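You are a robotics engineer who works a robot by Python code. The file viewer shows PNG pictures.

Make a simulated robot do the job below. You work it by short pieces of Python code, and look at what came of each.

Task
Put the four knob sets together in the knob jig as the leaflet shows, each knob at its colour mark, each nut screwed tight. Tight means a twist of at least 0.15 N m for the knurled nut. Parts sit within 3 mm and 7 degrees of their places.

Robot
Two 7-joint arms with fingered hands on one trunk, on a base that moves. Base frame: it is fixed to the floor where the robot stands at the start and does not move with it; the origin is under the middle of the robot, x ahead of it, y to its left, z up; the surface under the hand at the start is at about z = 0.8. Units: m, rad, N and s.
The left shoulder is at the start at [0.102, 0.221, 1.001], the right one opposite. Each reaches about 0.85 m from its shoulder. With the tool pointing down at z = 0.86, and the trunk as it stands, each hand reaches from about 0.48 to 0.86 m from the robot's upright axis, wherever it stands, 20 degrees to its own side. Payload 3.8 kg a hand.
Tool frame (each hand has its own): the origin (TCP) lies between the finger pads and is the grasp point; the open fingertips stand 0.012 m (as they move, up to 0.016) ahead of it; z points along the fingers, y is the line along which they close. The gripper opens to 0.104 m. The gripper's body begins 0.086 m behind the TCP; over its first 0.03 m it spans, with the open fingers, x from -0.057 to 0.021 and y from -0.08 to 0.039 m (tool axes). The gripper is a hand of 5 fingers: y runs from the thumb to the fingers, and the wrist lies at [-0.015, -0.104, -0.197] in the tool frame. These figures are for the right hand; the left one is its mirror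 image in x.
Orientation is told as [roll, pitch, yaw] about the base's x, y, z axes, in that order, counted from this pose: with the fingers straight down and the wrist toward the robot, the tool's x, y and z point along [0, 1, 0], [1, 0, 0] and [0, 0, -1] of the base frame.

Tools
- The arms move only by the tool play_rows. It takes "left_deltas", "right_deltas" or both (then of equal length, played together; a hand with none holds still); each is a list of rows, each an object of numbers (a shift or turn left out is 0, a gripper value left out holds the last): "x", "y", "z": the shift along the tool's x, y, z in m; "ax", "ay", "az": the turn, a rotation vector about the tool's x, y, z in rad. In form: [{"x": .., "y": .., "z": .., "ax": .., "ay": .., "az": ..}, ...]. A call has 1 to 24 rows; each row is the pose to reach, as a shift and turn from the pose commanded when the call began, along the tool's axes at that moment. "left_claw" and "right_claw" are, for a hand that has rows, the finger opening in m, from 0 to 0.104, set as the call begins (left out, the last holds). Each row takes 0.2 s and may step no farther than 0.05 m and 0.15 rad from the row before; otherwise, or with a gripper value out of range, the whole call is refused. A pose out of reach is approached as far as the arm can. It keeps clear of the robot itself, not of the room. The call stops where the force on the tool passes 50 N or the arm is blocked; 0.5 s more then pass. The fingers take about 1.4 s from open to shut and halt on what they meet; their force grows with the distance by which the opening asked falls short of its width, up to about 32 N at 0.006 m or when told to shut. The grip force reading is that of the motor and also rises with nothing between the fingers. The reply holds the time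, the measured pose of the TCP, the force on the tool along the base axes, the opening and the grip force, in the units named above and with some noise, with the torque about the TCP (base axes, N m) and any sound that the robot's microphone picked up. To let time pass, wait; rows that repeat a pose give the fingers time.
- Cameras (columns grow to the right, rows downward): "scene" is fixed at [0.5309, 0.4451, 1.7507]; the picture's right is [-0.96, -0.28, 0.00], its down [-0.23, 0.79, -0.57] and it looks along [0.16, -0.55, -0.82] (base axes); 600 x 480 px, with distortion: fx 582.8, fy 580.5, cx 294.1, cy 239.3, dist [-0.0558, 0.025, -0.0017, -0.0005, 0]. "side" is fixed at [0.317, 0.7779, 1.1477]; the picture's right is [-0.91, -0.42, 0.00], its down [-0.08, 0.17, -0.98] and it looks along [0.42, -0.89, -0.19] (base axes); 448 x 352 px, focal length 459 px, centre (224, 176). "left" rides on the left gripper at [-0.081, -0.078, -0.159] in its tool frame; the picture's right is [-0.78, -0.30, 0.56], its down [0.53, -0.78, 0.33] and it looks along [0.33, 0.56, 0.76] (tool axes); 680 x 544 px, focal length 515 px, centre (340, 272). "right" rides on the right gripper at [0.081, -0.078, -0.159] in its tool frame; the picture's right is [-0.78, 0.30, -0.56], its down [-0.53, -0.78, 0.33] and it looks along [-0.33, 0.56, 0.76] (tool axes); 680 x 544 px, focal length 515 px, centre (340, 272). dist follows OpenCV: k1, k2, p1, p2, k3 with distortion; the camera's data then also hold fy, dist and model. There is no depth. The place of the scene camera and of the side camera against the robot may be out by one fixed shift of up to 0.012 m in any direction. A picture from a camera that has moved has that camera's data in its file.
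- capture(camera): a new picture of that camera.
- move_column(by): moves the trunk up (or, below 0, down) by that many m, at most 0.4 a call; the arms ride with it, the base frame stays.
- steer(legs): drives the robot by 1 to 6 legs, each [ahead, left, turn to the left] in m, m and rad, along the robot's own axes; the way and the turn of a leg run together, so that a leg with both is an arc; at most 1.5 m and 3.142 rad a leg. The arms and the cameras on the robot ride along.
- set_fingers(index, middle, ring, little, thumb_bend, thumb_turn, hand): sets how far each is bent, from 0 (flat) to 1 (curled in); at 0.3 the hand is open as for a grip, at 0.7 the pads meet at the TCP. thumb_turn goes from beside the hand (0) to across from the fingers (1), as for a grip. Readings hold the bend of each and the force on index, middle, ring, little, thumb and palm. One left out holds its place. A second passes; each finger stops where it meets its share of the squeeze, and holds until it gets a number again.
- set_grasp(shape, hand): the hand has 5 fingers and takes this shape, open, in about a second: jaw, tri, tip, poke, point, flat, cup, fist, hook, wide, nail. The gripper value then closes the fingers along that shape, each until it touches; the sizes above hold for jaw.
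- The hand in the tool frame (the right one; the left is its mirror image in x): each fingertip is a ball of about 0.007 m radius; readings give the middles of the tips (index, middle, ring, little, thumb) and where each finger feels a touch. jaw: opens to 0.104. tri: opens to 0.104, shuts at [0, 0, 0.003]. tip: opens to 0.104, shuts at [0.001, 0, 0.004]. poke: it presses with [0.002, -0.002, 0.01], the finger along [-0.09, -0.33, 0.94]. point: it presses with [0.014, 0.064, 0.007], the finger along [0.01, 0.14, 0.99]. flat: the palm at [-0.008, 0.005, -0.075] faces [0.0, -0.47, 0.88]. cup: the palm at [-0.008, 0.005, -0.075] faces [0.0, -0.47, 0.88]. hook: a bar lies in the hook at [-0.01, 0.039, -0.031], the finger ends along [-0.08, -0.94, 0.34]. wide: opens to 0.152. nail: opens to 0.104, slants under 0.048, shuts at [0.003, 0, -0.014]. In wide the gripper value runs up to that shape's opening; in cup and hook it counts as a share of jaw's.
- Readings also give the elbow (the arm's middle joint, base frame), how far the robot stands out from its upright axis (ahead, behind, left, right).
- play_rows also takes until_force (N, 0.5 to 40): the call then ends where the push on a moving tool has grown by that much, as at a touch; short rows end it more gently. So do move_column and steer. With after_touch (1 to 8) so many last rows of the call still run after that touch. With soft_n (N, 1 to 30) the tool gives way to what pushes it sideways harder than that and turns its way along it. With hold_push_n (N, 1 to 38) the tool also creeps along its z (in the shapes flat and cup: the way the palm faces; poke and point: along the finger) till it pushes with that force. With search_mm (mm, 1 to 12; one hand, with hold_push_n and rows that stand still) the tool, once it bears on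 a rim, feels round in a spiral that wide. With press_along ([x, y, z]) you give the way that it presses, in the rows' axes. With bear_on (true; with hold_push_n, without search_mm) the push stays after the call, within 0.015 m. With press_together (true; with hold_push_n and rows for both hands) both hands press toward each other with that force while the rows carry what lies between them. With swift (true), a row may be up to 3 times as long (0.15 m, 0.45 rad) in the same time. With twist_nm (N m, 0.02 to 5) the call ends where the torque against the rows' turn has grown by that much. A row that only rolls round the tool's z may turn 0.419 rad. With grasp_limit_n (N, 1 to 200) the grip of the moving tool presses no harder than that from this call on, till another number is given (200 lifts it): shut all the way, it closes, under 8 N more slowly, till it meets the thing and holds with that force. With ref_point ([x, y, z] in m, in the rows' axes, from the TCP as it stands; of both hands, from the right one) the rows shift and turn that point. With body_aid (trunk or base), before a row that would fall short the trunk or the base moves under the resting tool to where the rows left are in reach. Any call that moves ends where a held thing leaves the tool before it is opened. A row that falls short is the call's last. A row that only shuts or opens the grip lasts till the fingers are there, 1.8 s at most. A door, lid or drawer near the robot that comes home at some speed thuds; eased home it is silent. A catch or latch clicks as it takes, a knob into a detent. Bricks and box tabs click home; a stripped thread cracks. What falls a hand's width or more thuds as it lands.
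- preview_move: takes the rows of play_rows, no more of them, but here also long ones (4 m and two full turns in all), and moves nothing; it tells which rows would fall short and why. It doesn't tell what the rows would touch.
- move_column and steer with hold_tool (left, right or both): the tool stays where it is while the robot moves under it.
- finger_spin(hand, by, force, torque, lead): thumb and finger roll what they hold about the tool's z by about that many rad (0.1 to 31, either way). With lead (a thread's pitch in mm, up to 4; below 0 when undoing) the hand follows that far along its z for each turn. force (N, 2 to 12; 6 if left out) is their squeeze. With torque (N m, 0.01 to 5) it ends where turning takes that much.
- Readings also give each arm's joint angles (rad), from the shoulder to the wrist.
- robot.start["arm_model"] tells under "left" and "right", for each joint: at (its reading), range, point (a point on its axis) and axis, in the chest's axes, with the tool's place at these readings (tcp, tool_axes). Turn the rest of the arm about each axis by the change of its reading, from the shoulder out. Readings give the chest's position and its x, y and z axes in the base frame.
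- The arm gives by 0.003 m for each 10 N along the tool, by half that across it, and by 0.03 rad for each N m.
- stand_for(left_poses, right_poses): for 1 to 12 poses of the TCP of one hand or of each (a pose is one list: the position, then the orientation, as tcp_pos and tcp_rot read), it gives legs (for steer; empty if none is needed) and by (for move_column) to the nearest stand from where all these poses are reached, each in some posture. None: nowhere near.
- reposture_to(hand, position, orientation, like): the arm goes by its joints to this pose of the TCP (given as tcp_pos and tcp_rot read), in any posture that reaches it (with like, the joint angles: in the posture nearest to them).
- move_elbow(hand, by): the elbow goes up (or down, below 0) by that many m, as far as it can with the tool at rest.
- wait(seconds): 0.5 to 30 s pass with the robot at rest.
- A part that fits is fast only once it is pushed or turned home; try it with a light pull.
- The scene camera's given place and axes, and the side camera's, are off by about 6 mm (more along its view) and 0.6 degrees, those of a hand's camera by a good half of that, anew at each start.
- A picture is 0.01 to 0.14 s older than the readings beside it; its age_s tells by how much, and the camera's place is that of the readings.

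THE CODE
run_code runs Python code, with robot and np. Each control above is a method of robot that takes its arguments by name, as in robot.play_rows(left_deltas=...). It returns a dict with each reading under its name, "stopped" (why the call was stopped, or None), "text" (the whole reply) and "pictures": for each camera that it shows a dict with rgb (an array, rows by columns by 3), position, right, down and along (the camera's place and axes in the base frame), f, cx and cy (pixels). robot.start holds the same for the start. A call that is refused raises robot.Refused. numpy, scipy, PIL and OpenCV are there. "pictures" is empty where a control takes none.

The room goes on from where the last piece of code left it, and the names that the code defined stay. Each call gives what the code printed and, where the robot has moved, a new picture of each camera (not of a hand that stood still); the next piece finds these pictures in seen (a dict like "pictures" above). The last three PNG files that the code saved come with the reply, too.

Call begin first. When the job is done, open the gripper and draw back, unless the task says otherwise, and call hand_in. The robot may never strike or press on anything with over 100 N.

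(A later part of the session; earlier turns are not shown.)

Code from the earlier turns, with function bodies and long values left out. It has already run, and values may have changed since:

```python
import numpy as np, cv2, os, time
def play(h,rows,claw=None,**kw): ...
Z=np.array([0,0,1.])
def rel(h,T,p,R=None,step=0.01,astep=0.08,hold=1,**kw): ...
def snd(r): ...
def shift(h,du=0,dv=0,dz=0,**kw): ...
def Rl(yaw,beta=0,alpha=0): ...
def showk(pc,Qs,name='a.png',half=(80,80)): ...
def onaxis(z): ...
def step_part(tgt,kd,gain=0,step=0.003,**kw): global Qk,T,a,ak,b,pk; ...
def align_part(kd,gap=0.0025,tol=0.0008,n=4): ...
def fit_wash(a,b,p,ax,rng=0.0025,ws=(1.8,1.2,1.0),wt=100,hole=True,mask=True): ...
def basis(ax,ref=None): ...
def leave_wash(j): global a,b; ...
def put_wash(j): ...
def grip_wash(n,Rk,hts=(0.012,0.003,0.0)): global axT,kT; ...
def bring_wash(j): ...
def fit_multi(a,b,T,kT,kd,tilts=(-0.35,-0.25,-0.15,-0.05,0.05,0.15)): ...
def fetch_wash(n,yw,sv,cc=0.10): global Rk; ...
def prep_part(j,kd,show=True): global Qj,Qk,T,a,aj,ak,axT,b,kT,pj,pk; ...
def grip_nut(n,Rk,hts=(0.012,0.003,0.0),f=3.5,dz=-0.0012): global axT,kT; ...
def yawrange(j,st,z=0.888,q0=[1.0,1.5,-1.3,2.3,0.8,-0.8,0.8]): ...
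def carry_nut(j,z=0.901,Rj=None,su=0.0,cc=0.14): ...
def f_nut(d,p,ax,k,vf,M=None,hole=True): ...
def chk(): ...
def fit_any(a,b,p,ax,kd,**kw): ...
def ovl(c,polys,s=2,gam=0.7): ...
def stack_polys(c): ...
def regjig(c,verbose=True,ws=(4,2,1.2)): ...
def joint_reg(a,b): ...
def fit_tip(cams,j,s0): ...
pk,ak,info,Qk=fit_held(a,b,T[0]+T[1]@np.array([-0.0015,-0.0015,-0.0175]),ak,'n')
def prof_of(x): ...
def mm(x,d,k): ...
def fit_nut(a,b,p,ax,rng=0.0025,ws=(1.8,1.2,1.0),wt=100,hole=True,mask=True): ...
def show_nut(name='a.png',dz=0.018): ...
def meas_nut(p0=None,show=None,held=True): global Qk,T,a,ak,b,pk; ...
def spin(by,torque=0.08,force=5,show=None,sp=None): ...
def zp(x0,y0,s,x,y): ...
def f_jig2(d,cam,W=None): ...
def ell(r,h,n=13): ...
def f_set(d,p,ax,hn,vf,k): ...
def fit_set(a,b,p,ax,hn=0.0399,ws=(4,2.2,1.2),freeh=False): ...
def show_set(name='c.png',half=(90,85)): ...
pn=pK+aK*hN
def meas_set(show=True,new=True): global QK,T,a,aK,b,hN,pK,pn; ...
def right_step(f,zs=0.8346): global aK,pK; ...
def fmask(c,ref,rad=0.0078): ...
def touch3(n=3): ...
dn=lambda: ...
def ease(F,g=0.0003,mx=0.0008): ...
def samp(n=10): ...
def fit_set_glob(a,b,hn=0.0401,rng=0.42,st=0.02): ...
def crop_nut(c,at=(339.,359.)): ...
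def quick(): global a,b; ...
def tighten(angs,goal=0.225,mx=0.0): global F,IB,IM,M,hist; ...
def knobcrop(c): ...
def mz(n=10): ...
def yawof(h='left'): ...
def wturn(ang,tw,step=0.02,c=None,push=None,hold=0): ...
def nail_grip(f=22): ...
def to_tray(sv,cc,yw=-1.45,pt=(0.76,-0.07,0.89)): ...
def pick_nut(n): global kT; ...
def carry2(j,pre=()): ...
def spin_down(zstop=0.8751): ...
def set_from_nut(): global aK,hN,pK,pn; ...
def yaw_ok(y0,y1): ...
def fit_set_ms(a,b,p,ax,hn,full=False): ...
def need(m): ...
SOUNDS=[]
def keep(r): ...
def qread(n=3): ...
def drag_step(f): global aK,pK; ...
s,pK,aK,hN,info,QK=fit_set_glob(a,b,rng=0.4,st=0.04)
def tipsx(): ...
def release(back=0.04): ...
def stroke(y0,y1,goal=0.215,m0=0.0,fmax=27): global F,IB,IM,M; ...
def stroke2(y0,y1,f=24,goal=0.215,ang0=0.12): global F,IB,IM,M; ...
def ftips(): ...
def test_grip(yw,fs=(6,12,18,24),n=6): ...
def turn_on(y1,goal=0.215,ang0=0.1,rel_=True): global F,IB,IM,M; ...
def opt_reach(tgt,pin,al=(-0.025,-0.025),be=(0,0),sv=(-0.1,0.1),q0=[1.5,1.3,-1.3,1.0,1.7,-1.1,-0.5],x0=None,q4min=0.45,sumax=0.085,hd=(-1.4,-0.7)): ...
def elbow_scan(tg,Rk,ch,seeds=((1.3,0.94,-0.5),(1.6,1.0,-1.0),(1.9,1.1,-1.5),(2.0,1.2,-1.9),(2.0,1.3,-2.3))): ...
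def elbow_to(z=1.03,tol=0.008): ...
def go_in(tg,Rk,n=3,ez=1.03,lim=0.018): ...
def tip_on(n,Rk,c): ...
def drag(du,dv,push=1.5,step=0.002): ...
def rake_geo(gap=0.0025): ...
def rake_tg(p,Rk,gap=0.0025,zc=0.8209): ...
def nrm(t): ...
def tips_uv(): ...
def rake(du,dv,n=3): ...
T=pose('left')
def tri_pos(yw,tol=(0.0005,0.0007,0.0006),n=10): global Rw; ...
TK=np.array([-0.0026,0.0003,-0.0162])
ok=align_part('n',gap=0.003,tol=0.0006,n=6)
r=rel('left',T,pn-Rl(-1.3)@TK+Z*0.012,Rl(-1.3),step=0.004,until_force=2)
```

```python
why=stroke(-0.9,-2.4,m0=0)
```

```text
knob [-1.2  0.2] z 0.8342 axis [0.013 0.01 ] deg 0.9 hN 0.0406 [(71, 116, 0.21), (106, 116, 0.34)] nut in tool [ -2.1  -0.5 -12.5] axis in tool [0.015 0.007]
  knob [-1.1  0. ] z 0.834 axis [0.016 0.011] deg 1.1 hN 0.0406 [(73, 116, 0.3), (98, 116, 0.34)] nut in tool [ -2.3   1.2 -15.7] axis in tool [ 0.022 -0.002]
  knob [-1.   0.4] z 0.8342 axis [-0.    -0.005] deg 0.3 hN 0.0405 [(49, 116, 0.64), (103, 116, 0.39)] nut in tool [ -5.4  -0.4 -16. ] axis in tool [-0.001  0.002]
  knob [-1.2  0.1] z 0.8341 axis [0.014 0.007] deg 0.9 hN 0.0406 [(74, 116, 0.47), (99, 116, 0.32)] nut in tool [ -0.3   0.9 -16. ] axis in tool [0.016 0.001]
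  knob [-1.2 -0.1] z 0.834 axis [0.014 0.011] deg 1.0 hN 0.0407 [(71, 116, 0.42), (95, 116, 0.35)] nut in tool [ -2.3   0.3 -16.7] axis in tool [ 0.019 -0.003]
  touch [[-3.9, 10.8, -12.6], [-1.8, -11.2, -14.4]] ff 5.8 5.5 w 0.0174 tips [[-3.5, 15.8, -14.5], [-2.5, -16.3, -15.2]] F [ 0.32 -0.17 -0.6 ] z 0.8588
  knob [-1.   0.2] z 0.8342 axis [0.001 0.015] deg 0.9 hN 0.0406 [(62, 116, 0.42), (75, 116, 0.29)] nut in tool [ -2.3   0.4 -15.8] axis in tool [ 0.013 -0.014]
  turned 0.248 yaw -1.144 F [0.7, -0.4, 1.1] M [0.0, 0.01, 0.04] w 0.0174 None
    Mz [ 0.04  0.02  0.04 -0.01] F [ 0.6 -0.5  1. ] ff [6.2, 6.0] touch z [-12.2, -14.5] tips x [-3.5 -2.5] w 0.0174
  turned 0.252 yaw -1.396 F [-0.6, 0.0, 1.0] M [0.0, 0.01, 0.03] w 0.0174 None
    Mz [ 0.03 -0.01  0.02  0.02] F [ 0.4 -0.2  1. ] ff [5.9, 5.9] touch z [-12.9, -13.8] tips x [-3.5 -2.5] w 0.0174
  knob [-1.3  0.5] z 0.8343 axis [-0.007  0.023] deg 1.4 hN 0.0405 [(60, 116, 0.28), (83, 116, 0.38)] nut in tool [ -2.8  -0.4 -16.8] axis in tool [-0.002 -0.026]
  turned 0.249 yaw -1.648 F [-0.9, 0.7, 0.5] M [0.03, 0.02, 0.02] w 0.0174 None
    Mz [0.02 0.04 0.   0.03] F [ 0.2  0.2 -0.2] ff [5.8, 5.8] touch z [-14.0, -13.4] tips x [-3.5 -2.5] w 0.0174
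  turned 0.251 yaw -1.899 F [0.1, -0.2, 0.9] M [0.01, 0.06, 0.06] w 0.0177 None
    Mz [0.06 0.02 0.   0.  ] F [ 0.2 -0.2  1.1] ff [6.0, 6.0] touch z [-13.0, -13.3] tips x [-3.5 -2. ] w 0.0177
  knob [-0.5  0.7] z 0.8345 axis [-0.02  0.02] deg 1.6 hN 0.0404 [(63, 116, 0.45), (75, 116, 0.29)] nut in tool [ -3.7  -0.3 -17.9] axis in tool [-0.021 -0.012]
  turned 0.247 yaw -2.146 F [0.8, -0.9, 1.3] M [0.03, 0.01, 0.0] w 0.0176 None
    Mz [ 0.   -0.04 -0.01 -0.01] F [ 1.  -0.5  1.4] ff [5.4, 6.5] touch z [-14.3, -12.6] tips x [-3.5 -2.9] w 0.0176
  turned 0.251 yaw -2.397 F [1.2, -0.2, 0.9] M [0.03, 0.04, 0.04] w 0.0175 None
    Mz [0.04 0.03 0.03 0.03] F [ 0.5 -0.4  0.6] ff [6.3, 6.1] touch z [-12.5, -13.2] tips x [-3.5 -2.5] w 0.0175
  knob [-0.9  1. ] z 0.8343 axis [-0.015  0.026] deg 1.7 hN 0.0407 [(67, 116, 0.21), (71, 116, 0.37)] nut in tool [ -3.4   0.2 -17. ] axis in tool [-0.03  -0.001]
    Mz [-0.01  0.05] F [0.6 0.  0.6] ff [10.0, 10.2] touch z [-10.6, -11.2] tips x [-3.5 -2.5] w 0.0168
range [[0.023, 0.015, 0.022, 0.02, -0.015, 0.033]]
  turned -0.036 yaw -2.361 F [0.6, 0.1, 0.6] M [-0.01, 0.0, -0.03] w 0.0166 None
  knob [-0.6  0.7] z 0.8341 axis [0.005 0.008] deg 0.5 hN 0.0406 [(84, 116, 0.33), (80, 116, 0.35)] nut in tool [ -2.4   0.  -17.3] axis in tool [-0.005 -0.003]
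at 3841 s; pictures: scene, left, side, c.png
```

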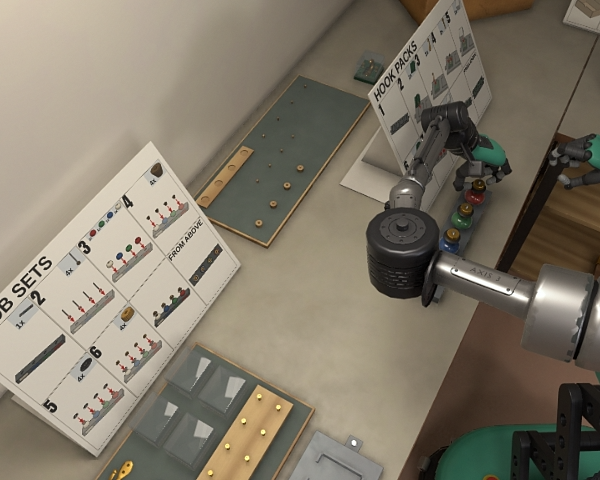

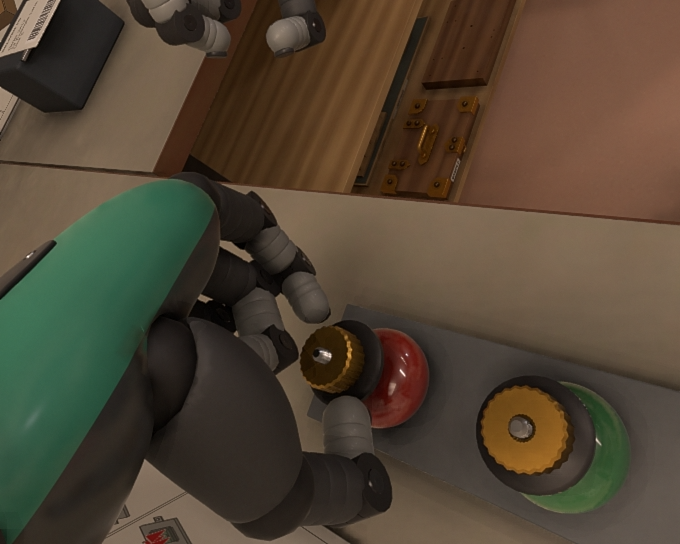

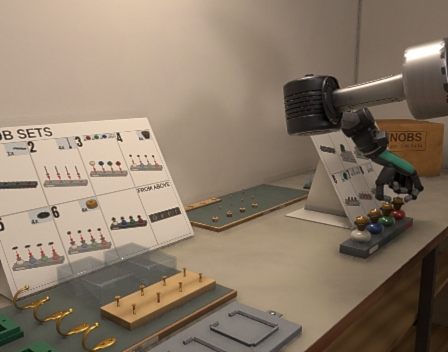

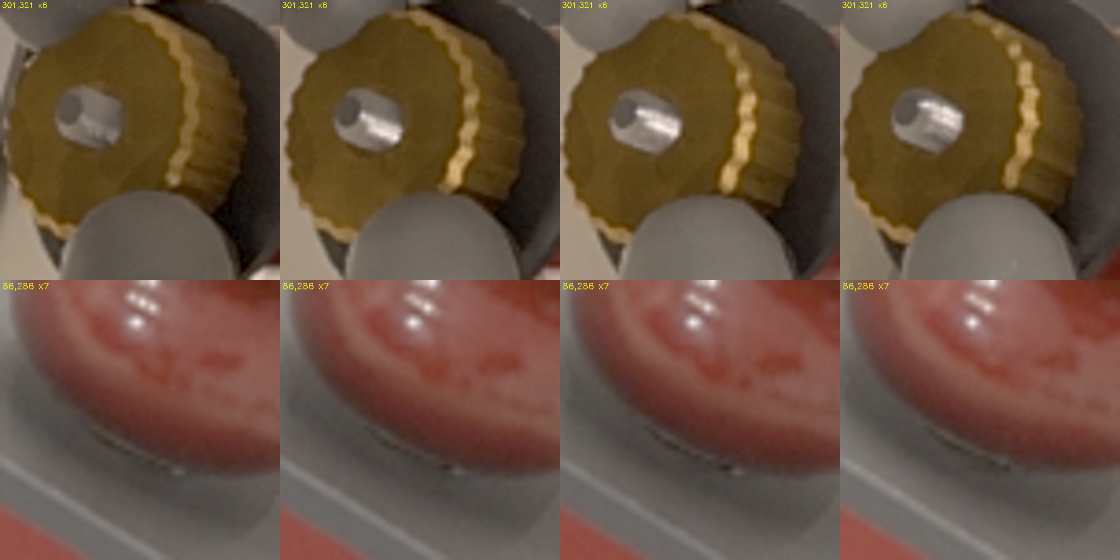

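```python
why=stroke(-0.95,-2.4,m0=0)
```

```text
knob [-1.2  0.2] z 0.8341 axis [0.015 0.01 ] deg 1.0 hN 0.0406 [(75, 116, 0.39), (101, 116, 0.31)] nut in tool [ -2.6   0.5 -12.6] axis in tool [0.018 0.002]
  knob [-1.3  0.6] z 0.8342 axis [ 0.008 -0.001] deg 0.5 hN 0.0405 [(75, 116, 0.36), (105, 116, 0.32)] nut in tool [ -3.2  -0.3 -16.1] axis in tool [0.006 0.008]
  knob [-1.3  0.2] z 0.8342 axis [0.009 0.005] deg 0.6 hN 0.0405 [(75, 116, 0.41), (102, 116, 0.34)] nut in tool [ -3.2  -0.5 -16.7] axis in tool [0.011 0.003]
  knob [-1.1  0.2] z 0.8339 axis [0.019 0.009] deg 1.2 hN 0.0406 [(75, 116, 0.34), (94, 116, 0.3)] nut in tool [ -1.    1.5 -14.1] axis in tool [0.022 0.006]
  knob [-1.2  0.2] z 0.8341 axis [0.014 0.01 ] deg 1.0 hN 0.0404 [(76, 116, 0.45), (101, 116, 0.3)] nut in tool [ -3.   -0.2 -17.5] axis in tool [ 0.019 -0.006]
  knob [-0.   0.8] z 0.8337 axis [ 0.018 -0.01 ] deg 1.2 hN 0.0406 [(42, 116, 0.54), (94, 116, 0.4)] nut in tool [ -3.5   0.6 -15.4] axis in tool [0.01  0.011]
  knob [0.2 0.3] z 0.8337 axis [ 0.013 -0.004] deg 0.8 hN 0.0407 [(59, 116, 0.45), (102, 116, 0.41)] nut in tool [ -1.    1.4 -16.8] axis in tool [0.009 0.012]
  knob [-1.1  0. ] z 0.8339 axis [0.013 0.004] deg 0.8 hN 0.0406 [(80, 116, 0.37), (99, 116, 0.29)] nut in tool [ -3.2  -0.9 -17. ] axis in tool [0.014 0.005]
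  knob [-1.2  0.2] z 0.8341 axis [0.012 0.01 ] deg 0.9 hN 0.0405 [(74, 116, 0.35), (98, 116, 0.32)] nut in tool [ -3.3  -0.5 -16.5] axis in tool [ 0.017 -0.001]
  knob [-1.2  0. ] z 0.8341 axis [0.006 0.008] deg 0.6 hN 0.0405 [(76, 116, 0.25), (103, 116, 0.36)] nut in tool [ -2.5   0.8 -16.3] axis in tool [ 0.01  -0.002]
  touch [[-1.2, 11.1, -10.3], [-1.6, -10.3, -10.2]] ff 6.4 5.9 w 0.0172 tips [[-2.8, 16.1, -14.4], [-2.7, -16.2, -15.9]] F [ 0.62 -0.27  1.55] z 0.8597
  knob [-1.1  0.4] z 0.834 axis [-0.005  0.003] deg 0.3 hN 0.0409 [(56, 116, 0.39), (79, 116, 0.39)] nut in tool [ -2.7   1.1 -14.9] axis in tool [-0.002 -0.004]
  turned 0.251 yaw -1.2 F [0.5, -0.4, 1.2] M [0.0, -0.05, 0.03] w 0.0172 None
    Mz [0.03 0.01 0.   0.01] F [ 0.3 -0.4  1.4] ff [6.5, 5.1] touch z [-10.4, -12.4] tips x [-2.8 -1.7] w 0.0172
  turned 0.25 yaw -1.45 F [-0.5, 0.8, 0.7] M [0.04, 0.01, 0.05] w 0.0172 None
    Mz [0.05 0.06 0.03 0.04] F [0.3 0.2 0.6] ff [5.7, 5.7] touch z [-11.0, -12.4] tips x [-2.8 -1.7] w 0.0172
  knob [-1.1  0.6] z 0.8346 axis [-0.008  0.023] deg 1.4 hN 0.0402 [(60, 116, 0.5), (93, 116, 0.36)] nut in tool [ -3.1  -0.2 -15.1] axis in tool [-0.006 -0.024]
    Mz [0.06 0.02] F [ 0.2 -0.1  1.2] ff [12.2, 12.3] touch z [-9.9, -9.7] tips x [-2.8 -1.7] w 0.0165
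  turned 0.142 yaw -1.592 F [0.4, 0.3, 1.4] M [0.07, -0.02, 0.05] w 0.0166 None
    Mz [0.05 0.07 0.04 0.06] F [0.2 0.2 1.2] ff [12.2, 12.4] touch z [-8.9, -9.6] tips x [-2.8 -1.7] w 0.0166
  knob [-1.2  0.5] z 0.8344 axis [0.012 0.032] deg 2.0 hN 0.0402 [(61, 116, 0.54), (91, 116, 0.37)] nut in tool [ -2.1  -0.3 -13.8] axis in tool [ 0.009 -0.035]
  turned 0.141 yaw -1.732 F [1.4, 0.1, 2.5] M [0.09, -0.02, 0.06] w 0.0165 None
    Mz [0.06 0.06 0.04 0.05] F [1.3 0.2 2.4] ff [12.6, 13.4] touch z [-9.3, -10.4] tips x [-2.8 -1.7] w 0.0165
  knob [-1.3  0.6] z 0.8344 axis [0.012 0.019] deg 1.3 hN 0.0402 [(60, 116, 0.28), (97, 116, 0.41)] nut in tool [ -2.2   0.1 -13.2] axis in tool [ 0.007 -0.022]
tilt [[0.023, 0.015, 0.022, 0.02, -0.015, 0.033], [0.013, 0.045, 0.055, 0.053]]
  knob [-1.2  0.5] z 0.8341 axis [0.013 0.002] deg 0.8 hN 0.0406 [(85, 116, 0.38), (106, 116, 0.34)] nut in tool [ -2.    0.8 -15.4] axis in tool [ 0.011 -0.004]
at 3875 s; pictures: scene, left, side, c.png
```

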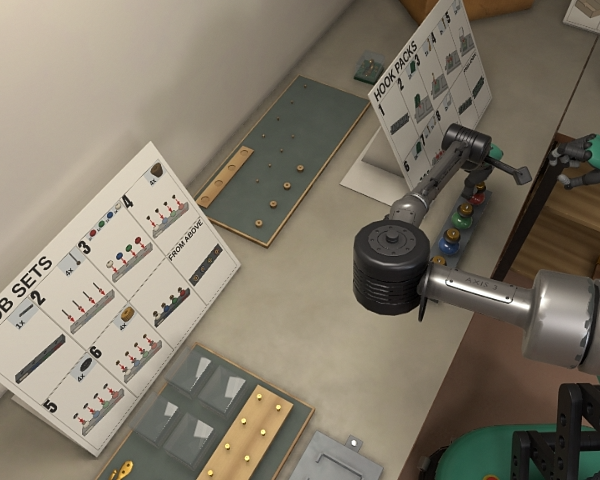

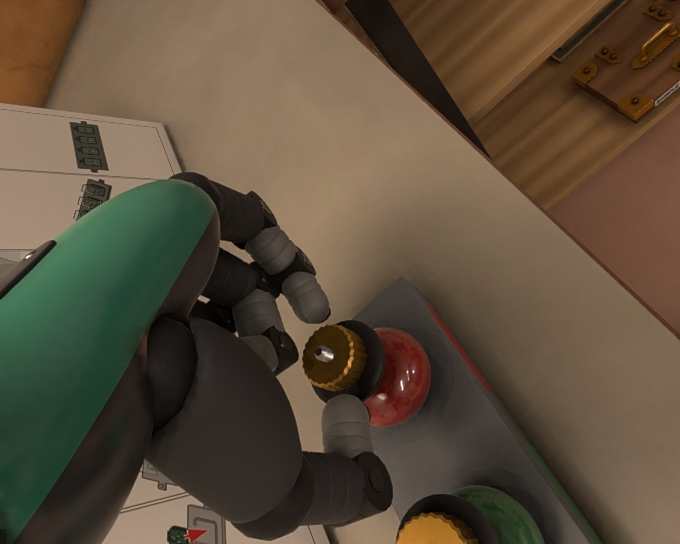

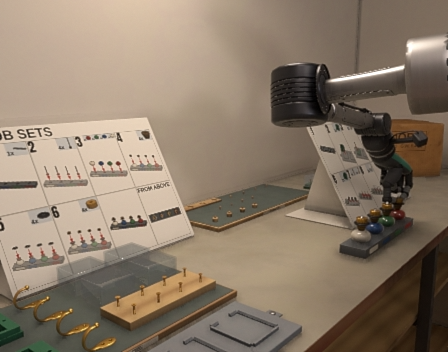

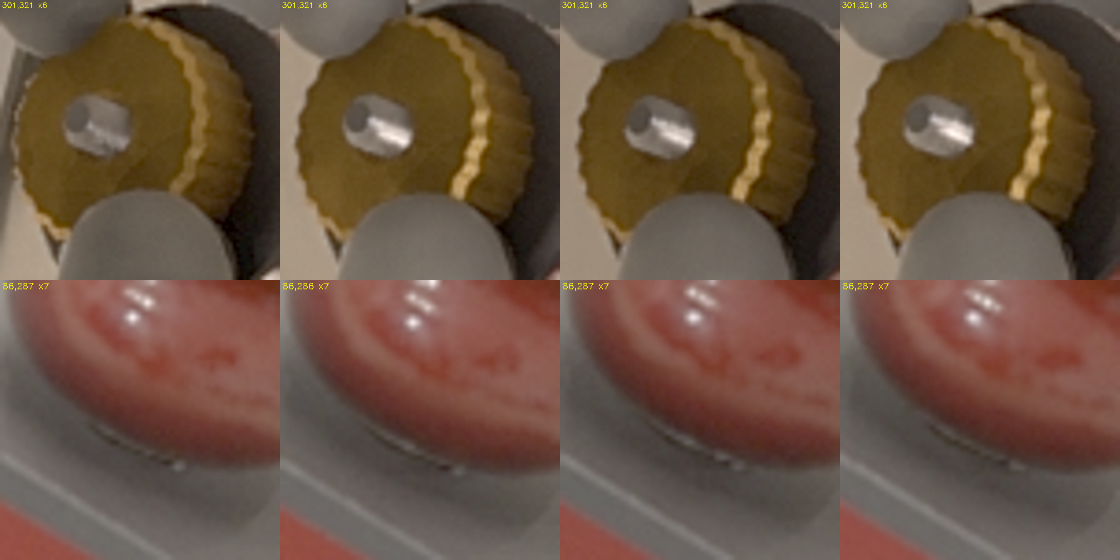

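```python
why=stroke(-1.1,-2.4,m0=0.05,fmax=24)
```

```text
knob [-1.2  0.3] z 0.8341 axis [0.01  0.005] deg 0.6 hN 0.0405 [(78, 116, 0.35), (104, 116, 0.34)] nut in tool [ -2.6   0.1 -12. ] axis in tool [ 0.008 -0.001]
  knob [-1.1  0.2] z 0.8339 axis [0.017 0.006] deg 1.0 hN 0.0406 [(76, 116, 0.41), (104, 116, 0.28)] nut in tool [ -1.9   0.4 -16.1] axis in tool [0.015 0.002]
  knob [-1.3  0.3] z 0.834 axis [0.018 0.005] deg 1.1 hN 0.0405 [(75, 116, 0.35), (100, 116, 0.29)] nut in tool [ -1.9   0.  -16.7] axis in tool [0.016 0.003]
  knob [-0.6  0.3] z 0.834 axis [0.01  0.004] deg 0.6 hN 0.0404 [(48, 116, 0.42), (103, 116, 0.31)] nut in tool [ -4.4  -0.3 -16.4] axis in tool [0.018 0.001]
  knob [-1.1  0.1] z 0.8339 axis [0.018 0.005] deg 1.1 hN 0.0406 [(78, 116, 0.4), (102, 116, 0.33)] nut in tool [ -2.1   0.4 -15.9] axis in tool [0.024 0.003]
  knob [-1.2  0.1] z 0.8342 axis [0.007 0.008] deg 0.6 hN 0.0404 [(75, 116, 0.44), (105, 116, 0.4)] nut in tool [ -2.5   0.1 -16.3] axis in tool [ 0.016 -0.004]
  touch [[-0.9, 10.5, -10.9], [-2.2, -10.8, -12.9]] ff 7.2 6.5 w 0.0169 tips [[-3.1, 14.5, -14.0], [-2.7, -15.4, -14.5]] F [ 0.72 -0.96  1.17] z 0.8589
  knob [-1.2  0.4] z 0.8342 axis [0.009 0.016] deg 1.0 hN 0.0401 [(56, 116, 0.18), (78, 116, 0.42)] nut in tool [ -2.4  -0.3 -15.1] axis in tool [ 0.022 -0.011]
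  turned 0.062 yaw -1.156 F [0.8, -0.7, 1.3] M [-0.03, -0.01, 0.04] w 0.0168 None
    Mz [0.04 0.03 0.04 0.01] F [ 0.4 -0.4  1.1] ff [7.0, 6.2] touch z [-12.3, -13.3] tips x [-3.1 -2.7] w 0.0168
    Mz [0.01 0.  ] F [ 0.8 -1.2  1.2] ff [13.5, 12.5] touch z [-9.7, -11.3] tips x [-3.3 -2.7] w 0.0152
  turned 0.141 yaw -1.297 F [1.0, -0.6, 2.1] M [0.0, 0.01, 0.04] w 0.0153 None
    Mz [0.04 0.09 0.04 0.06] F [ 0.8 -0.5  1.9] ff [13.1, 12.2] touch z [-10.0, -10.9] tips x [-3.3 -2.7] w 0.0152
  knob [-1.1  0.4] z 0.8342 axis [0.01  0.015] deg 1.0 hN 0.0403 [(60, 116, 0.37), (88, 116, 0.48)] nut in tool [ -2.3  -0.  -14.9] axis in tool [ 0.018 -0.008]
  turned 0.135 yaw -1.432 F [-0.6, -0.9, 0.9] M [0.0, -0.01, 0.07] w 0.0149 None
    Mz [0.07 0.05 0.08 0.07] F [ 0.2 -0.6  1. ] ff [12.8, 12.0] touch z [-9.6, -12.1] tips x [-3.3 -2.7] w 0.0148
  knob [-1.2  0.7] z 0.8341 axis [0.015 0.009] deg 1.0 hN 0.0404 [(58, 116, 0.43), (89, 116, 0.33)] nut in tool [ -2.6  -0.1 -15.2] axis in tool [ 0.023 -0.004]
    Mz [ 0.   -0.01] F [-0.4 -0.6  1.2] ff [16.1, 15.4] touch z [-8.6, -10.9] tips x [-3.4 -2.1] w 0.0151
  turned 0.143 yaw -1.576 F [-0.2, 0.9, 3.0] M [0.01, 0.03, 0.03] w 0.0151 None
    Mz [0.03 0.08 0.03 0.04] F [1.  0.2 3. ] ff [15.7, 16.6] touch z [-9.7, -9.9] tips x [-3.2 -3.1] w 0.0151
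  knob [-1.2  0.6] z 0.8343 axis [0.005 0.009] deg 0.6 hN 0.0403 [(56, 116, 0.34), (89, 116, 0.33)] nut in tool [ -2.8  -0.3 -15.4] axis in tool [ 0.012 -0.005]
  turned 0.14 yaw -1.716 F [0.8, -0.5, 3.3] M [0.02, -0.02, 0.06] w 0.0151 None
    Mz [0.06 0.05 0.06 0.06] F [ 0.4 -0.2  2.8] ff [15.9, 15.7] touch z [-9.7, -10.4] tips x [-3.2 -3.1] w 0.0151
  knob [-1.2  0.3] z 0.8343 axis [0.011 0.015] deg 1.0 hN 0.0403 [(56, 116, 0.31), (88, 116, 0.33)] nut in tool [ -2.6  -0.  -14.6] axis in tool [ 0.017 -0.011]
  turned 0.138 yaw -1.854 F [0.7, -1.3, 2.8] M [0.01, -0.02, 0.08] w 0.0145 None
    Mz [0.08 0.07 0.14 0.07] F [ 0.  -2.   2.6] ff [15.3, 13.9] touch z [-9.4, -9.6] tips x [-3.2 -3.1] w 0.0145
  knob [-1.2  0.6] z 0.8343 axis [0.017 0.02 ] deg 1.5 hN 0.0402 [(51, 116, 0.33), (90, 116, 0.39)] nut in tool [ -2.9   0.1 -14.1] axis in tool [ 0.014 -0.019]
    Mz [0.06 0.01] F [ 0.2 -1.5  2.6] ff [18.2, 17.1] touch z [-9.1, -9.8] tips x [-3.2 -3.1] w 0.0148
  turned 0.14 yaw -1.995 F [0.8, -2.8, 1.8] M [0.01, 0.01, 0.08] w 0.0148 None
    Mz [0.08 0.07 0.09 0.07] F [ 0.3 -2.7  1.4] ff [18.1, 15.9] touch z [-9.7, -10.0] tips x [-3.2 -3.1] w 0.0148
  knob [-0.3  0.9] z 0.8341 axis [0.009 0.031] deg 1.8 hN 0.0405 [(61, 116, 0.36), (78, 116, 0.29)] nut in tool [ -3.6  -0.8 -16.4] axis in tool [-0.001 -0.03 ]
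  turned 0.137 yaw -2.13 F [1.4, -0.7, 1.5] M [-0.02, -0.02, 0.12] w 0.0148 None
    Mz [0.12 0.1  0.08 0.09] F [ 1.4 -1.4  1.6] ff [17.3, 16.6] touch z [-10.6, -10.6] tips x [-3.2 -3.1] w 0.0148
  knob [-0.7  0.8] z 0.8342 axis [0.009 0.026] deg 1.6 hN 0.0402 [(55, 116, 0.36), (77, 116, 0.29)] nut in tool [ -3.5  -0.5 -15.3] axis in tool [-0.006 -0.025]
  turned 0.145 yaw -2.274 F [2.2, -1.2, 1.6] M [0.05, -0.01, 0.09] w 0.0148 None
    Mz [0.09 0.09 0.1  0.11] F [ 2.5 -0.8  1.2] ff [17.5, 18.8] touch z [-9.7, -9.9] tips x [-3.2 -3.1] w 0.0147
  knob [-0.9  0.8] z 0.8341 axis [0.001 0.01 ] deg 0.6 hN 0.0406 [(67, 116, 0.35), (75, 116, 0.27)] nut in tool [ -3.2   0.1 -15.6] axis in tool [-0.002 -0.009]
  turned 0.125 yaw -2.398 F [2.9, -0.2, 4.6] M [0.03, 0.0, 0.09] w 0.0148 None
    Mz [0.09 0.11 0.09 0.12] F [ 2.5 -0.4  4.4] ff [17.9, 19.7] touch z [-9.9, -9.5] tips x [-3.2 -3.1] w 0.0148
  knob [-0.7  0.7] z 0.8343 axis [-0.005  0.019] deg 1.1 hN 0.0405 [(63, 116, 0.38), (72, 116, 0.32)] nut in tool [ -3.7  -0.1 -16. ] axis in tool [-0.013 -0.009]
    Mz [-0.02  0.01] F [-0.1  0.8  2.2] ff [20.5, 20.5] touch z [-7.9, -9.9] tips x [-3.2 -0.2] w 0.0147
range [[0.013, 0.045, 0.055, 0.053], [0.03, 0.058, 0.068, 0.045, 0.057, 0.09, 0.078, 0.098, 0.098, 0.103]]
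  turned -0.035 yaw -2.366 F [-0.8, 0.4, 2.0] M [0.0, -0.02, 0.01] w 0.0149 None
  knob [-0.5  0.6] z 0.8341 axis [0.012 0.009] deg 0.8 hN 0.0404 [(81, 116, 0.33), (85, 116, 0.36)] nut in tool [ -1.7  -0.2 -16.9] axis in tool [ 0.003 -0.009]
at 3915 s; pictures: scene, left, side, c.png
```

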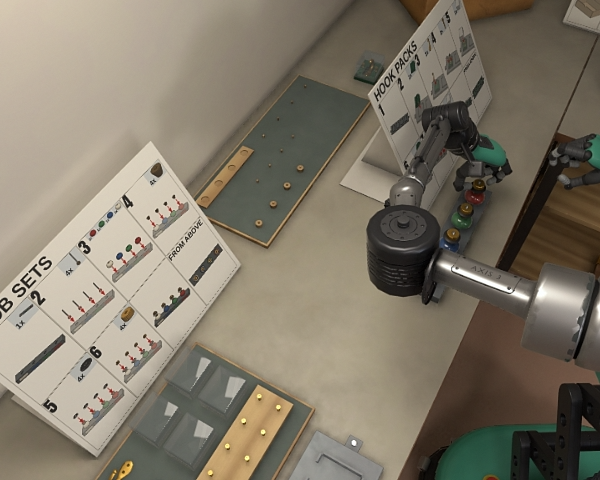

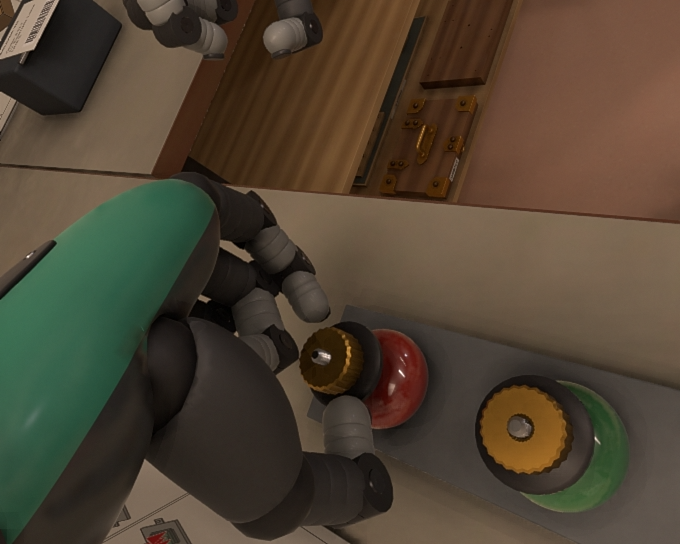

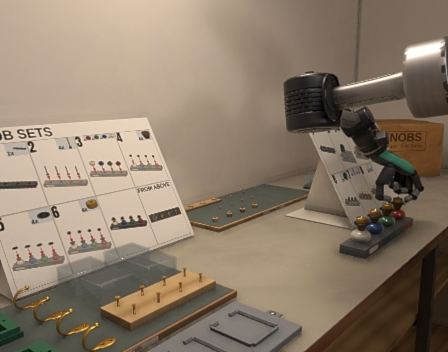

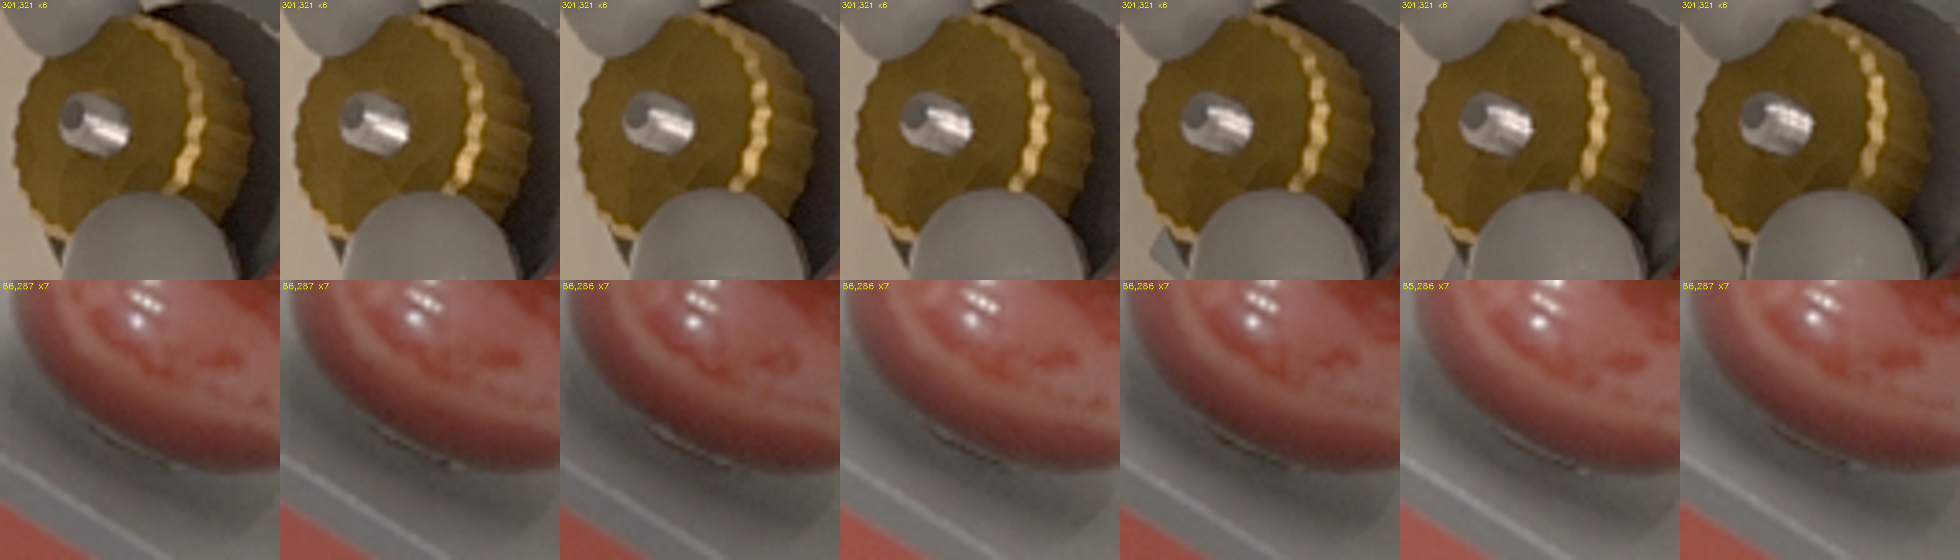

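```python
TK=np.array([-0.0027,0.0003,-0.0166])
why=stroke(-1.1,-2.4,m0=0.10,fmax=24)
```

```text
knob [-0.9  0.5] z 0.8341 axis [ 0.01  -0.001] deg 0.6 hN 0.0404 [(76, 116, 0.43), (105, 116, 0.34)] nut in tool [ -2.7  -0.1 -11.6] axis in tool [0.011 0.008]
  knob [-1.   0.3] z 0.8341 axis [0.008 0.001] deg 0.5 hN 0.0404 [(75, 116, 0.42), (107, 116, 0.35)] nut in tool [ -3.1  -0.1 -17.3] axis in tool [0.011 0.005]
  knob [-1.2  0.2] z 0.8345 axis [0.006 0.006] deg 0.5 hN 0.0401 [(79, 116, 0.32), (105, 116, 0.45)] nut in tool [ -2.9  -0.1 -16.9] axis in tool [ 0.011 -0.   ]
  touch [[-1.6, 10.4, -10.9], [-0.8, -10.4, -11.5]] ff 6.9 6.4 w 0.0165 tips [[-2.4, 14.9, -14.5], [-3.0, -16.3, -14.9]] F [0.23 0.31 1.14] z 0.8579
  knob [-1.5  0.6] z 0.8342 axis [0.011 0.019] deg 1.2 hN 0.0403 [(64, 116, 0.41), (83, 116, 0.49)] nut in tool [ -2.4  -0.4 -15.4] axis in tool [ 0.021 -0.009]
  turned 0.057 yaw -1.156 F [-0.1, -0.4, 1.2] M [0.0, 0.01, -0.03] w 0.016 None
    Mz [-0.03  0.01 -0.03 -0.01] F [ 0.2 -0.4  0.9] ff [6.8, 6.6] touch z [-12.1, -12.4] tips x [-2.7 -3. ] w 0.016
  turned 0.063 yaw -1.219 F [0.2, -0.3, 2.1] M [0.02, 0.02, 0.02] w 0.0164 None
    Mz [0.02 0.   0.02 0.01] F [0.1 0.  2.4] ff [7.4, 7.2] touch z [-11.8, -10.9] tips x [-2.7 -3.2] w 0.0164
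  knob [-1.1  0.4] z 0.8343 axis [0.009 0.019] deg 1.2 hN 0.0403 [(61, 116, 0.44), (84, 116, 0.32)] nut in tool [ -2.4  -0.3 -15.6] axis in tool [ 0.016 -0.013]
  turned 0.057 yaw -1.276 F [-0.8, 0.0, 0.5] M [-0.02, 0.04, 0.05] w 0.0161 None
    Mz [0.05 0.06 0.04 0.05] F [-0.4 -0.2  1.3] ff [6.4, 6.2] touch z [-12.4, -13.2] tips x [-3.  -2.7] w 0.0161
    Mz [0.01 0.03] F [ 1.  -0.2  1.9] ff [17.5, 17.1] touch z [-9.8, -10.2] tips x [-2.7 -2.7] w 0.0155
  turned 0.136 yaw -1.411 F [1.3, -2.2, 1.3] M [-0.01, 0.0, 0.12] w 0.0152 None
    Mz [0.12 0.1  0.11 0.14] F [ 0.6 -1.3  1.3] ff [18.2, 16.9] touch z [-9.7, -9.2] tips x [-2.7 -4. ] w 0.0152
  knob [-1.1  0.7] z 0.8343 axis [0.008 0.024] deg 1.5 hN 0.0402 [(61, 116, 0.34), (93, 116, 0.38)] nut in tool [ -3.2  -0.5 -15.5] axis in tool [ 0.006 -0.024]
    Mz [0.18 0.07] F [ 2.  -2.   1.6] ff [21.2, 20.1] touch z [-7.9, -10.6] tips x [-7.3 -1.6] w 0.0143
  turned 0.14 yaw -1.554 F [-0.5, -0.5, 2.2] M [0.01, 0.03, 0.01] w 0.0139 None
    Mz [ 0.01  0.03 -0.02 -0.05] F [-0.4  0.4  2.6] ff [21.0, 22.4] touch z [-9.5, -9.1] tips x [-2.9 -3.5] w 0.0142
drop [[0.03, 0.058, 0.068, 0.045, 0.057, 0.09, 0.078, 0.098, 0.098, 0.103], [-0.015, 0.013, 0.05, 0.118, -0.008]]
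  knob [-1.2  0.2] z 0.8343 axis [0.012 0.016] deg 1.2 hN 0.0402 [(80, 116, 0.47), (104, 116, 0.39)] nut in tool [ -2.4   0.2 -16.2] axis in tool [ 0.012 -0.013]
at 3940 s; pictures: scene, left, side, c.png
```

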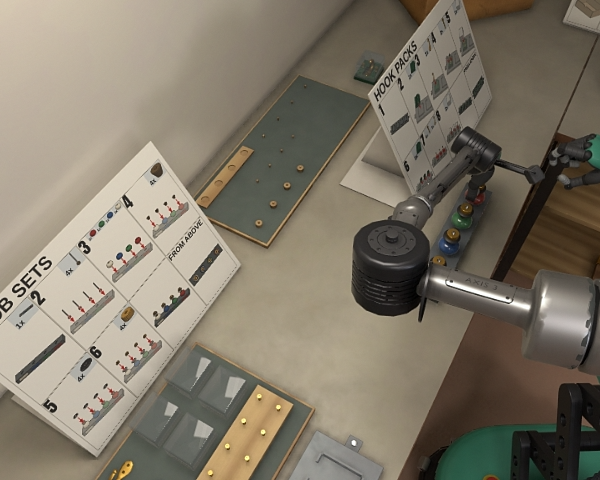

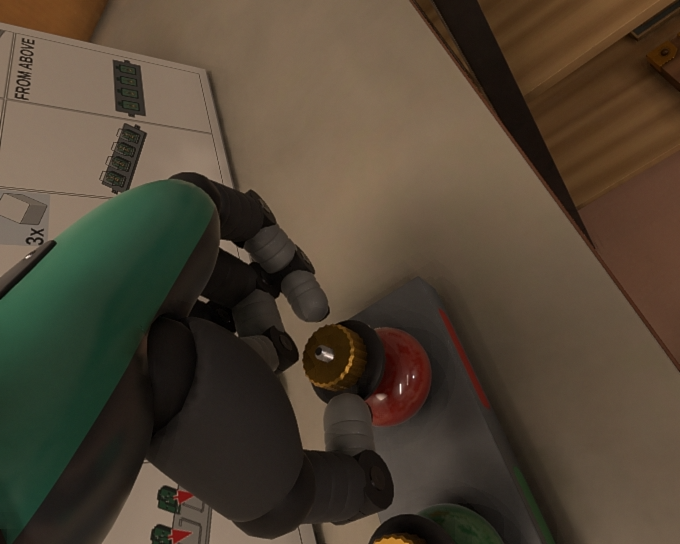

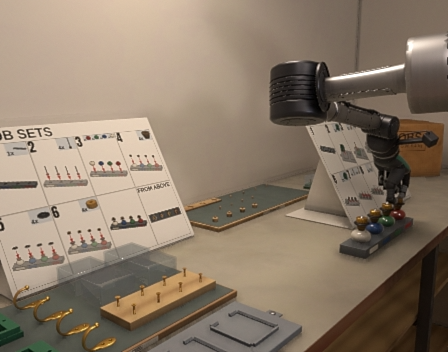

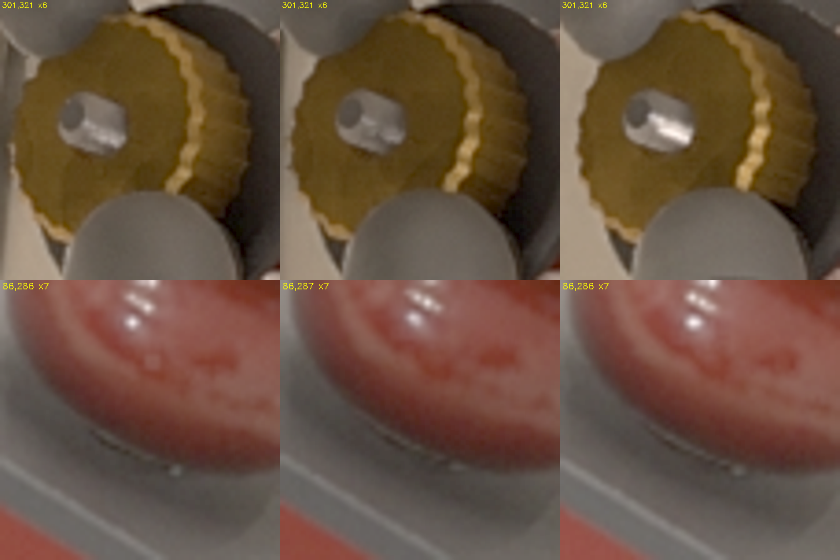

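```python
print(SOUNDS)
test_grip(-1.15,n=3)
x_=tipsx();print(x_)
if x_.min()>-0.0068 and np.hypot(*aK[:2])<0.05: why=turn_on(-2.4,goal=0.225,ang0=0.12)
else: release(0)
```

```text
[]
  knob [-1.4  0. ] z 0.8341 axis [0.016 0.007] deg 1.0 hN 0.0403 [(81, 116, 0.31), (107, 116, 0.4)] nut in tool [ -2.8   0.5 -12.7] axis in tool [0.017 0.001]
  knob [-1.3  0. ] z 0.834 axis [0.016 0.008] deg 1.0 hN 0.0404 [(72, 116, 0.45), (101, 116, 0.37)] nut in tool [ -3.3   0.3 -16. ] axis in tool [ 0.017 -0.001]
  knob [-1.4  0.2] z 0.834 axis [0.016 0.007] deg 1.0 hN 0.0403 [(78, 116, 0.35), (109, 116, 0.33)] nut in tool [ -2.5  -0.1 -16.9] axis in tool [ 0.017 -0.   ]
   6 [[-3.1, 17.0, -13.0], [-1.8, -17.2, -15.3]] [0.0, 0.0, 0.02] [0.0, -0.1, -0.1] 0.0185
   12 [[-2.2, 15.2, -13.3], [-3.1, -17.0, -15.8]] [0.04, -0.01, 0.01] [-0.3, 0.5, 0.2] 0.0185
   18 [[-2.2, 15.2, -13.3], [-1.8, -15.8, -14.4]] [-0.02, -0.01, -0.02] [-0.3, -0.3, 1.0] 0.0169
   24 [[-2.2, 15.2, -13.3], [-1.8, -15.8, -14.4]] [-0.01, 0.01, 0.0] [-0.6, 0.6, 0.3] 0.0168
   .. [[-2.2, 15.2, -13.3], [-1.8, -15.8, -14.4]] [0.0, -0.05, -0.03] [0.2, 0.4, 0.8] [8.7, 8.8]
   .. [[-2.2, 15.2, -13.3], [-1.8, -15.8, -14.4]] [0.01, 0.02, 0.04] [-0.2, 0.6, 0.5] [8.8, 8.8]
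   .. [[-2.2, 15.2, -13.3], [-1.8, -15.8, -14.4]] [-0.01, -0.01, -0.05] [0.2, 0.1, 0.5] [8.8, 8.9]
  touch [[-3.4, 11.1, -11.9], [-4.0, -11.5, -12.9]] ff 8.8 8.9 w 0.0168 tips [[-2.2, 15.2, -13.3], [-1.8, -15.8, -14.4]] F [0.19 0.23 0.13] z 0.8563
  knob [-1.4  0.5] z 0.8342 axis [0.008 0.007] deg 0.6 hN 0.0403 [(57, 116, 0.27), (70, 116, 0.41)] nut in tool [ -3.2  -0.3 -17.4] axis in tool [ 0.01  -0.003]
[-0.0022 -0.0018]
  turned 0.117 yaw -1.265 F [0.0, -0.8, 0.6] M [-0.02, 0.06, 0.02] w 0.0169 None
    Mz [0.02 0.01 0.01 0.  ] F [ 0.3 -0.5  0.3] ff [8.9, 8.5] touch z [-11.9, -13.5] tips x [-2.2 -3.2] w 0.0169
  knob [-0.4  0.2] z 0.8339 axis [-0.008  0.012] deg 0.8 hN 0.0403 [(63, 116, 0.46), (78, 116, 0.35)] nut in tool [ -3.3  -0.3 -17. ] axis in tool [-0.003 -0.016]
  turned 0.124 yaw -1.389 F [0.2, -0.2, 1.4] M [-0.03, 0.0, 0.07] w 0.0169 None
    Mz [0.07 0.02 0.   0.01] F [ 0.7 -0.   1.1] ff [14.0, 13.5] touch z [-9.2, -11.9] tips x [-2.2 -3.2] w 0.0167
  knob [-1.1  0.8] z 0.8342 axis [-0.012  0.008] deg 0.8 hN 0.0404 [(60, 116, 0.37), (71, 116, 0.33)] nut in tool [ -4.2  -0.8 -18.3] axis in tool [-0.009 -0.014]
  turned 0.118 yaw -1.507 F [1.6, 1.3, -0.5] M [0.01, -0.03, 0.18] w 0.0157 None
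    Mz [0.18 0.16 0.17 0.12] F [ 2.3  1.3 -0.4] ff [19.9, 20.3] touch z [-9.5, -11.7] tips x [-2.7 -4.4] w 0.0156
  knob [-1.3  0.5] z 0.8343 axis [-0.002  0.001] deg 0.1 hN 0.0403 [(60, 116, 0.31), (83, 116, 0.4)] nut in tool [ -4.2   0.3 -16.5] axis in tool [ 0.    -0.003]
  turned 0.119 yaw -1.626 F [3.1, 0.0, 1.0] M [0.02, 0.0, 0.17] w 0.0156 None
    Mz [0.17 0.16 0.16 0.15] F [ 2.4 -0.4  0.8] ff [21.1, 19.8] touch z [-8.7, -11.6] tips x [-2.7 -4.4] w 0.0156
  knob [-0.9  0.7] z 0.8341 axis [-0.001 -0.001] deg 0.1 hN 0.0404 [(57, 116, 0.3), (78, 116, 0.35)] nut in tool [ -4.5   0.2 -16.7] axis in tool [-0.001  0.004]
  turned 0.117 yaw -1.743 F [3.1, -0.6, 0.8] M [0.0, 0.03, 0.2] w 0.0156 None
    Mz [0.2  0.21 0.2  0.17] F [ 3.1 -0.6  0.6] ff [22.1, 21.9] touch z [-8.7, -10.8] tips x [-2.7 -3.3] w 0.0156
  knob [-1.3  0.6] z 0.8344 axis [-0.006  0.005] deg 0.4 hN 0.0401 [(56, 116, 0.32), (84, 116, 0.31)] nut in tool [ -4.2   0.6 -16.7] axis in tool [-0.007 -0.001]
  turned 0.124 yaw -1.867 F [3.5, 1.0, 1.7] M [-0.02, -0.02, 0.22] w 0.0159 None
    Mz [0.22 0.2  0.17 0.17] F [3.  1.3 1.3] ff [20.7, 21.5] touch z [-9.1, -11.0] tips x [-2.7 -3.3] w 0.0159
  knob [-0.4  0.7] z 0.8343 axis [-0.019 -0.001] deg 1.1 hN 0.0402 [(56, 116, 0.39), (73, 116, 0.28)] nut in tool [ -5.7  -0.1 -18.1] axis in tool [-0.018  0.007]
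  turned 0.117 yaw -1.984 F [2.5, 0.6, 0.9] M [-0.04, 0.04, 0.2] w 0.0155 None
    Mz [0.2  0.17 0.22 0.23] F [2.7 1.  1. ] ff [20.5, 21.2] touch z [-9.1, -10.9] tips x [-2.6 -1.3] w 0.0155
  knob [-0.7  0.6] z 0.8342 axis [-0.009  0.003] deg 0.6 hN 0.0402 [(59, 116, 0.4), (79, 116, 0.33)] nut in tool [ -5.1  -0.6 -17.2] axis in tool [-0.007 -0.001]
tilt [0.01, 0.025, 0.158, 0.16, 0.195, 0.19, 0.205]
  knob [-0.4  0.7] z 0.8341 axis [0.003 0.002] deg 0.2 hN 0.0403 [(79, 116, 0.32), (100, 116, 0.39)] nut in tool [ -3.7  -1.5 -17.5] axis in tool [ 0.004 -0.009]
at 3969 s; pictures: scene, left, side, c.png
```

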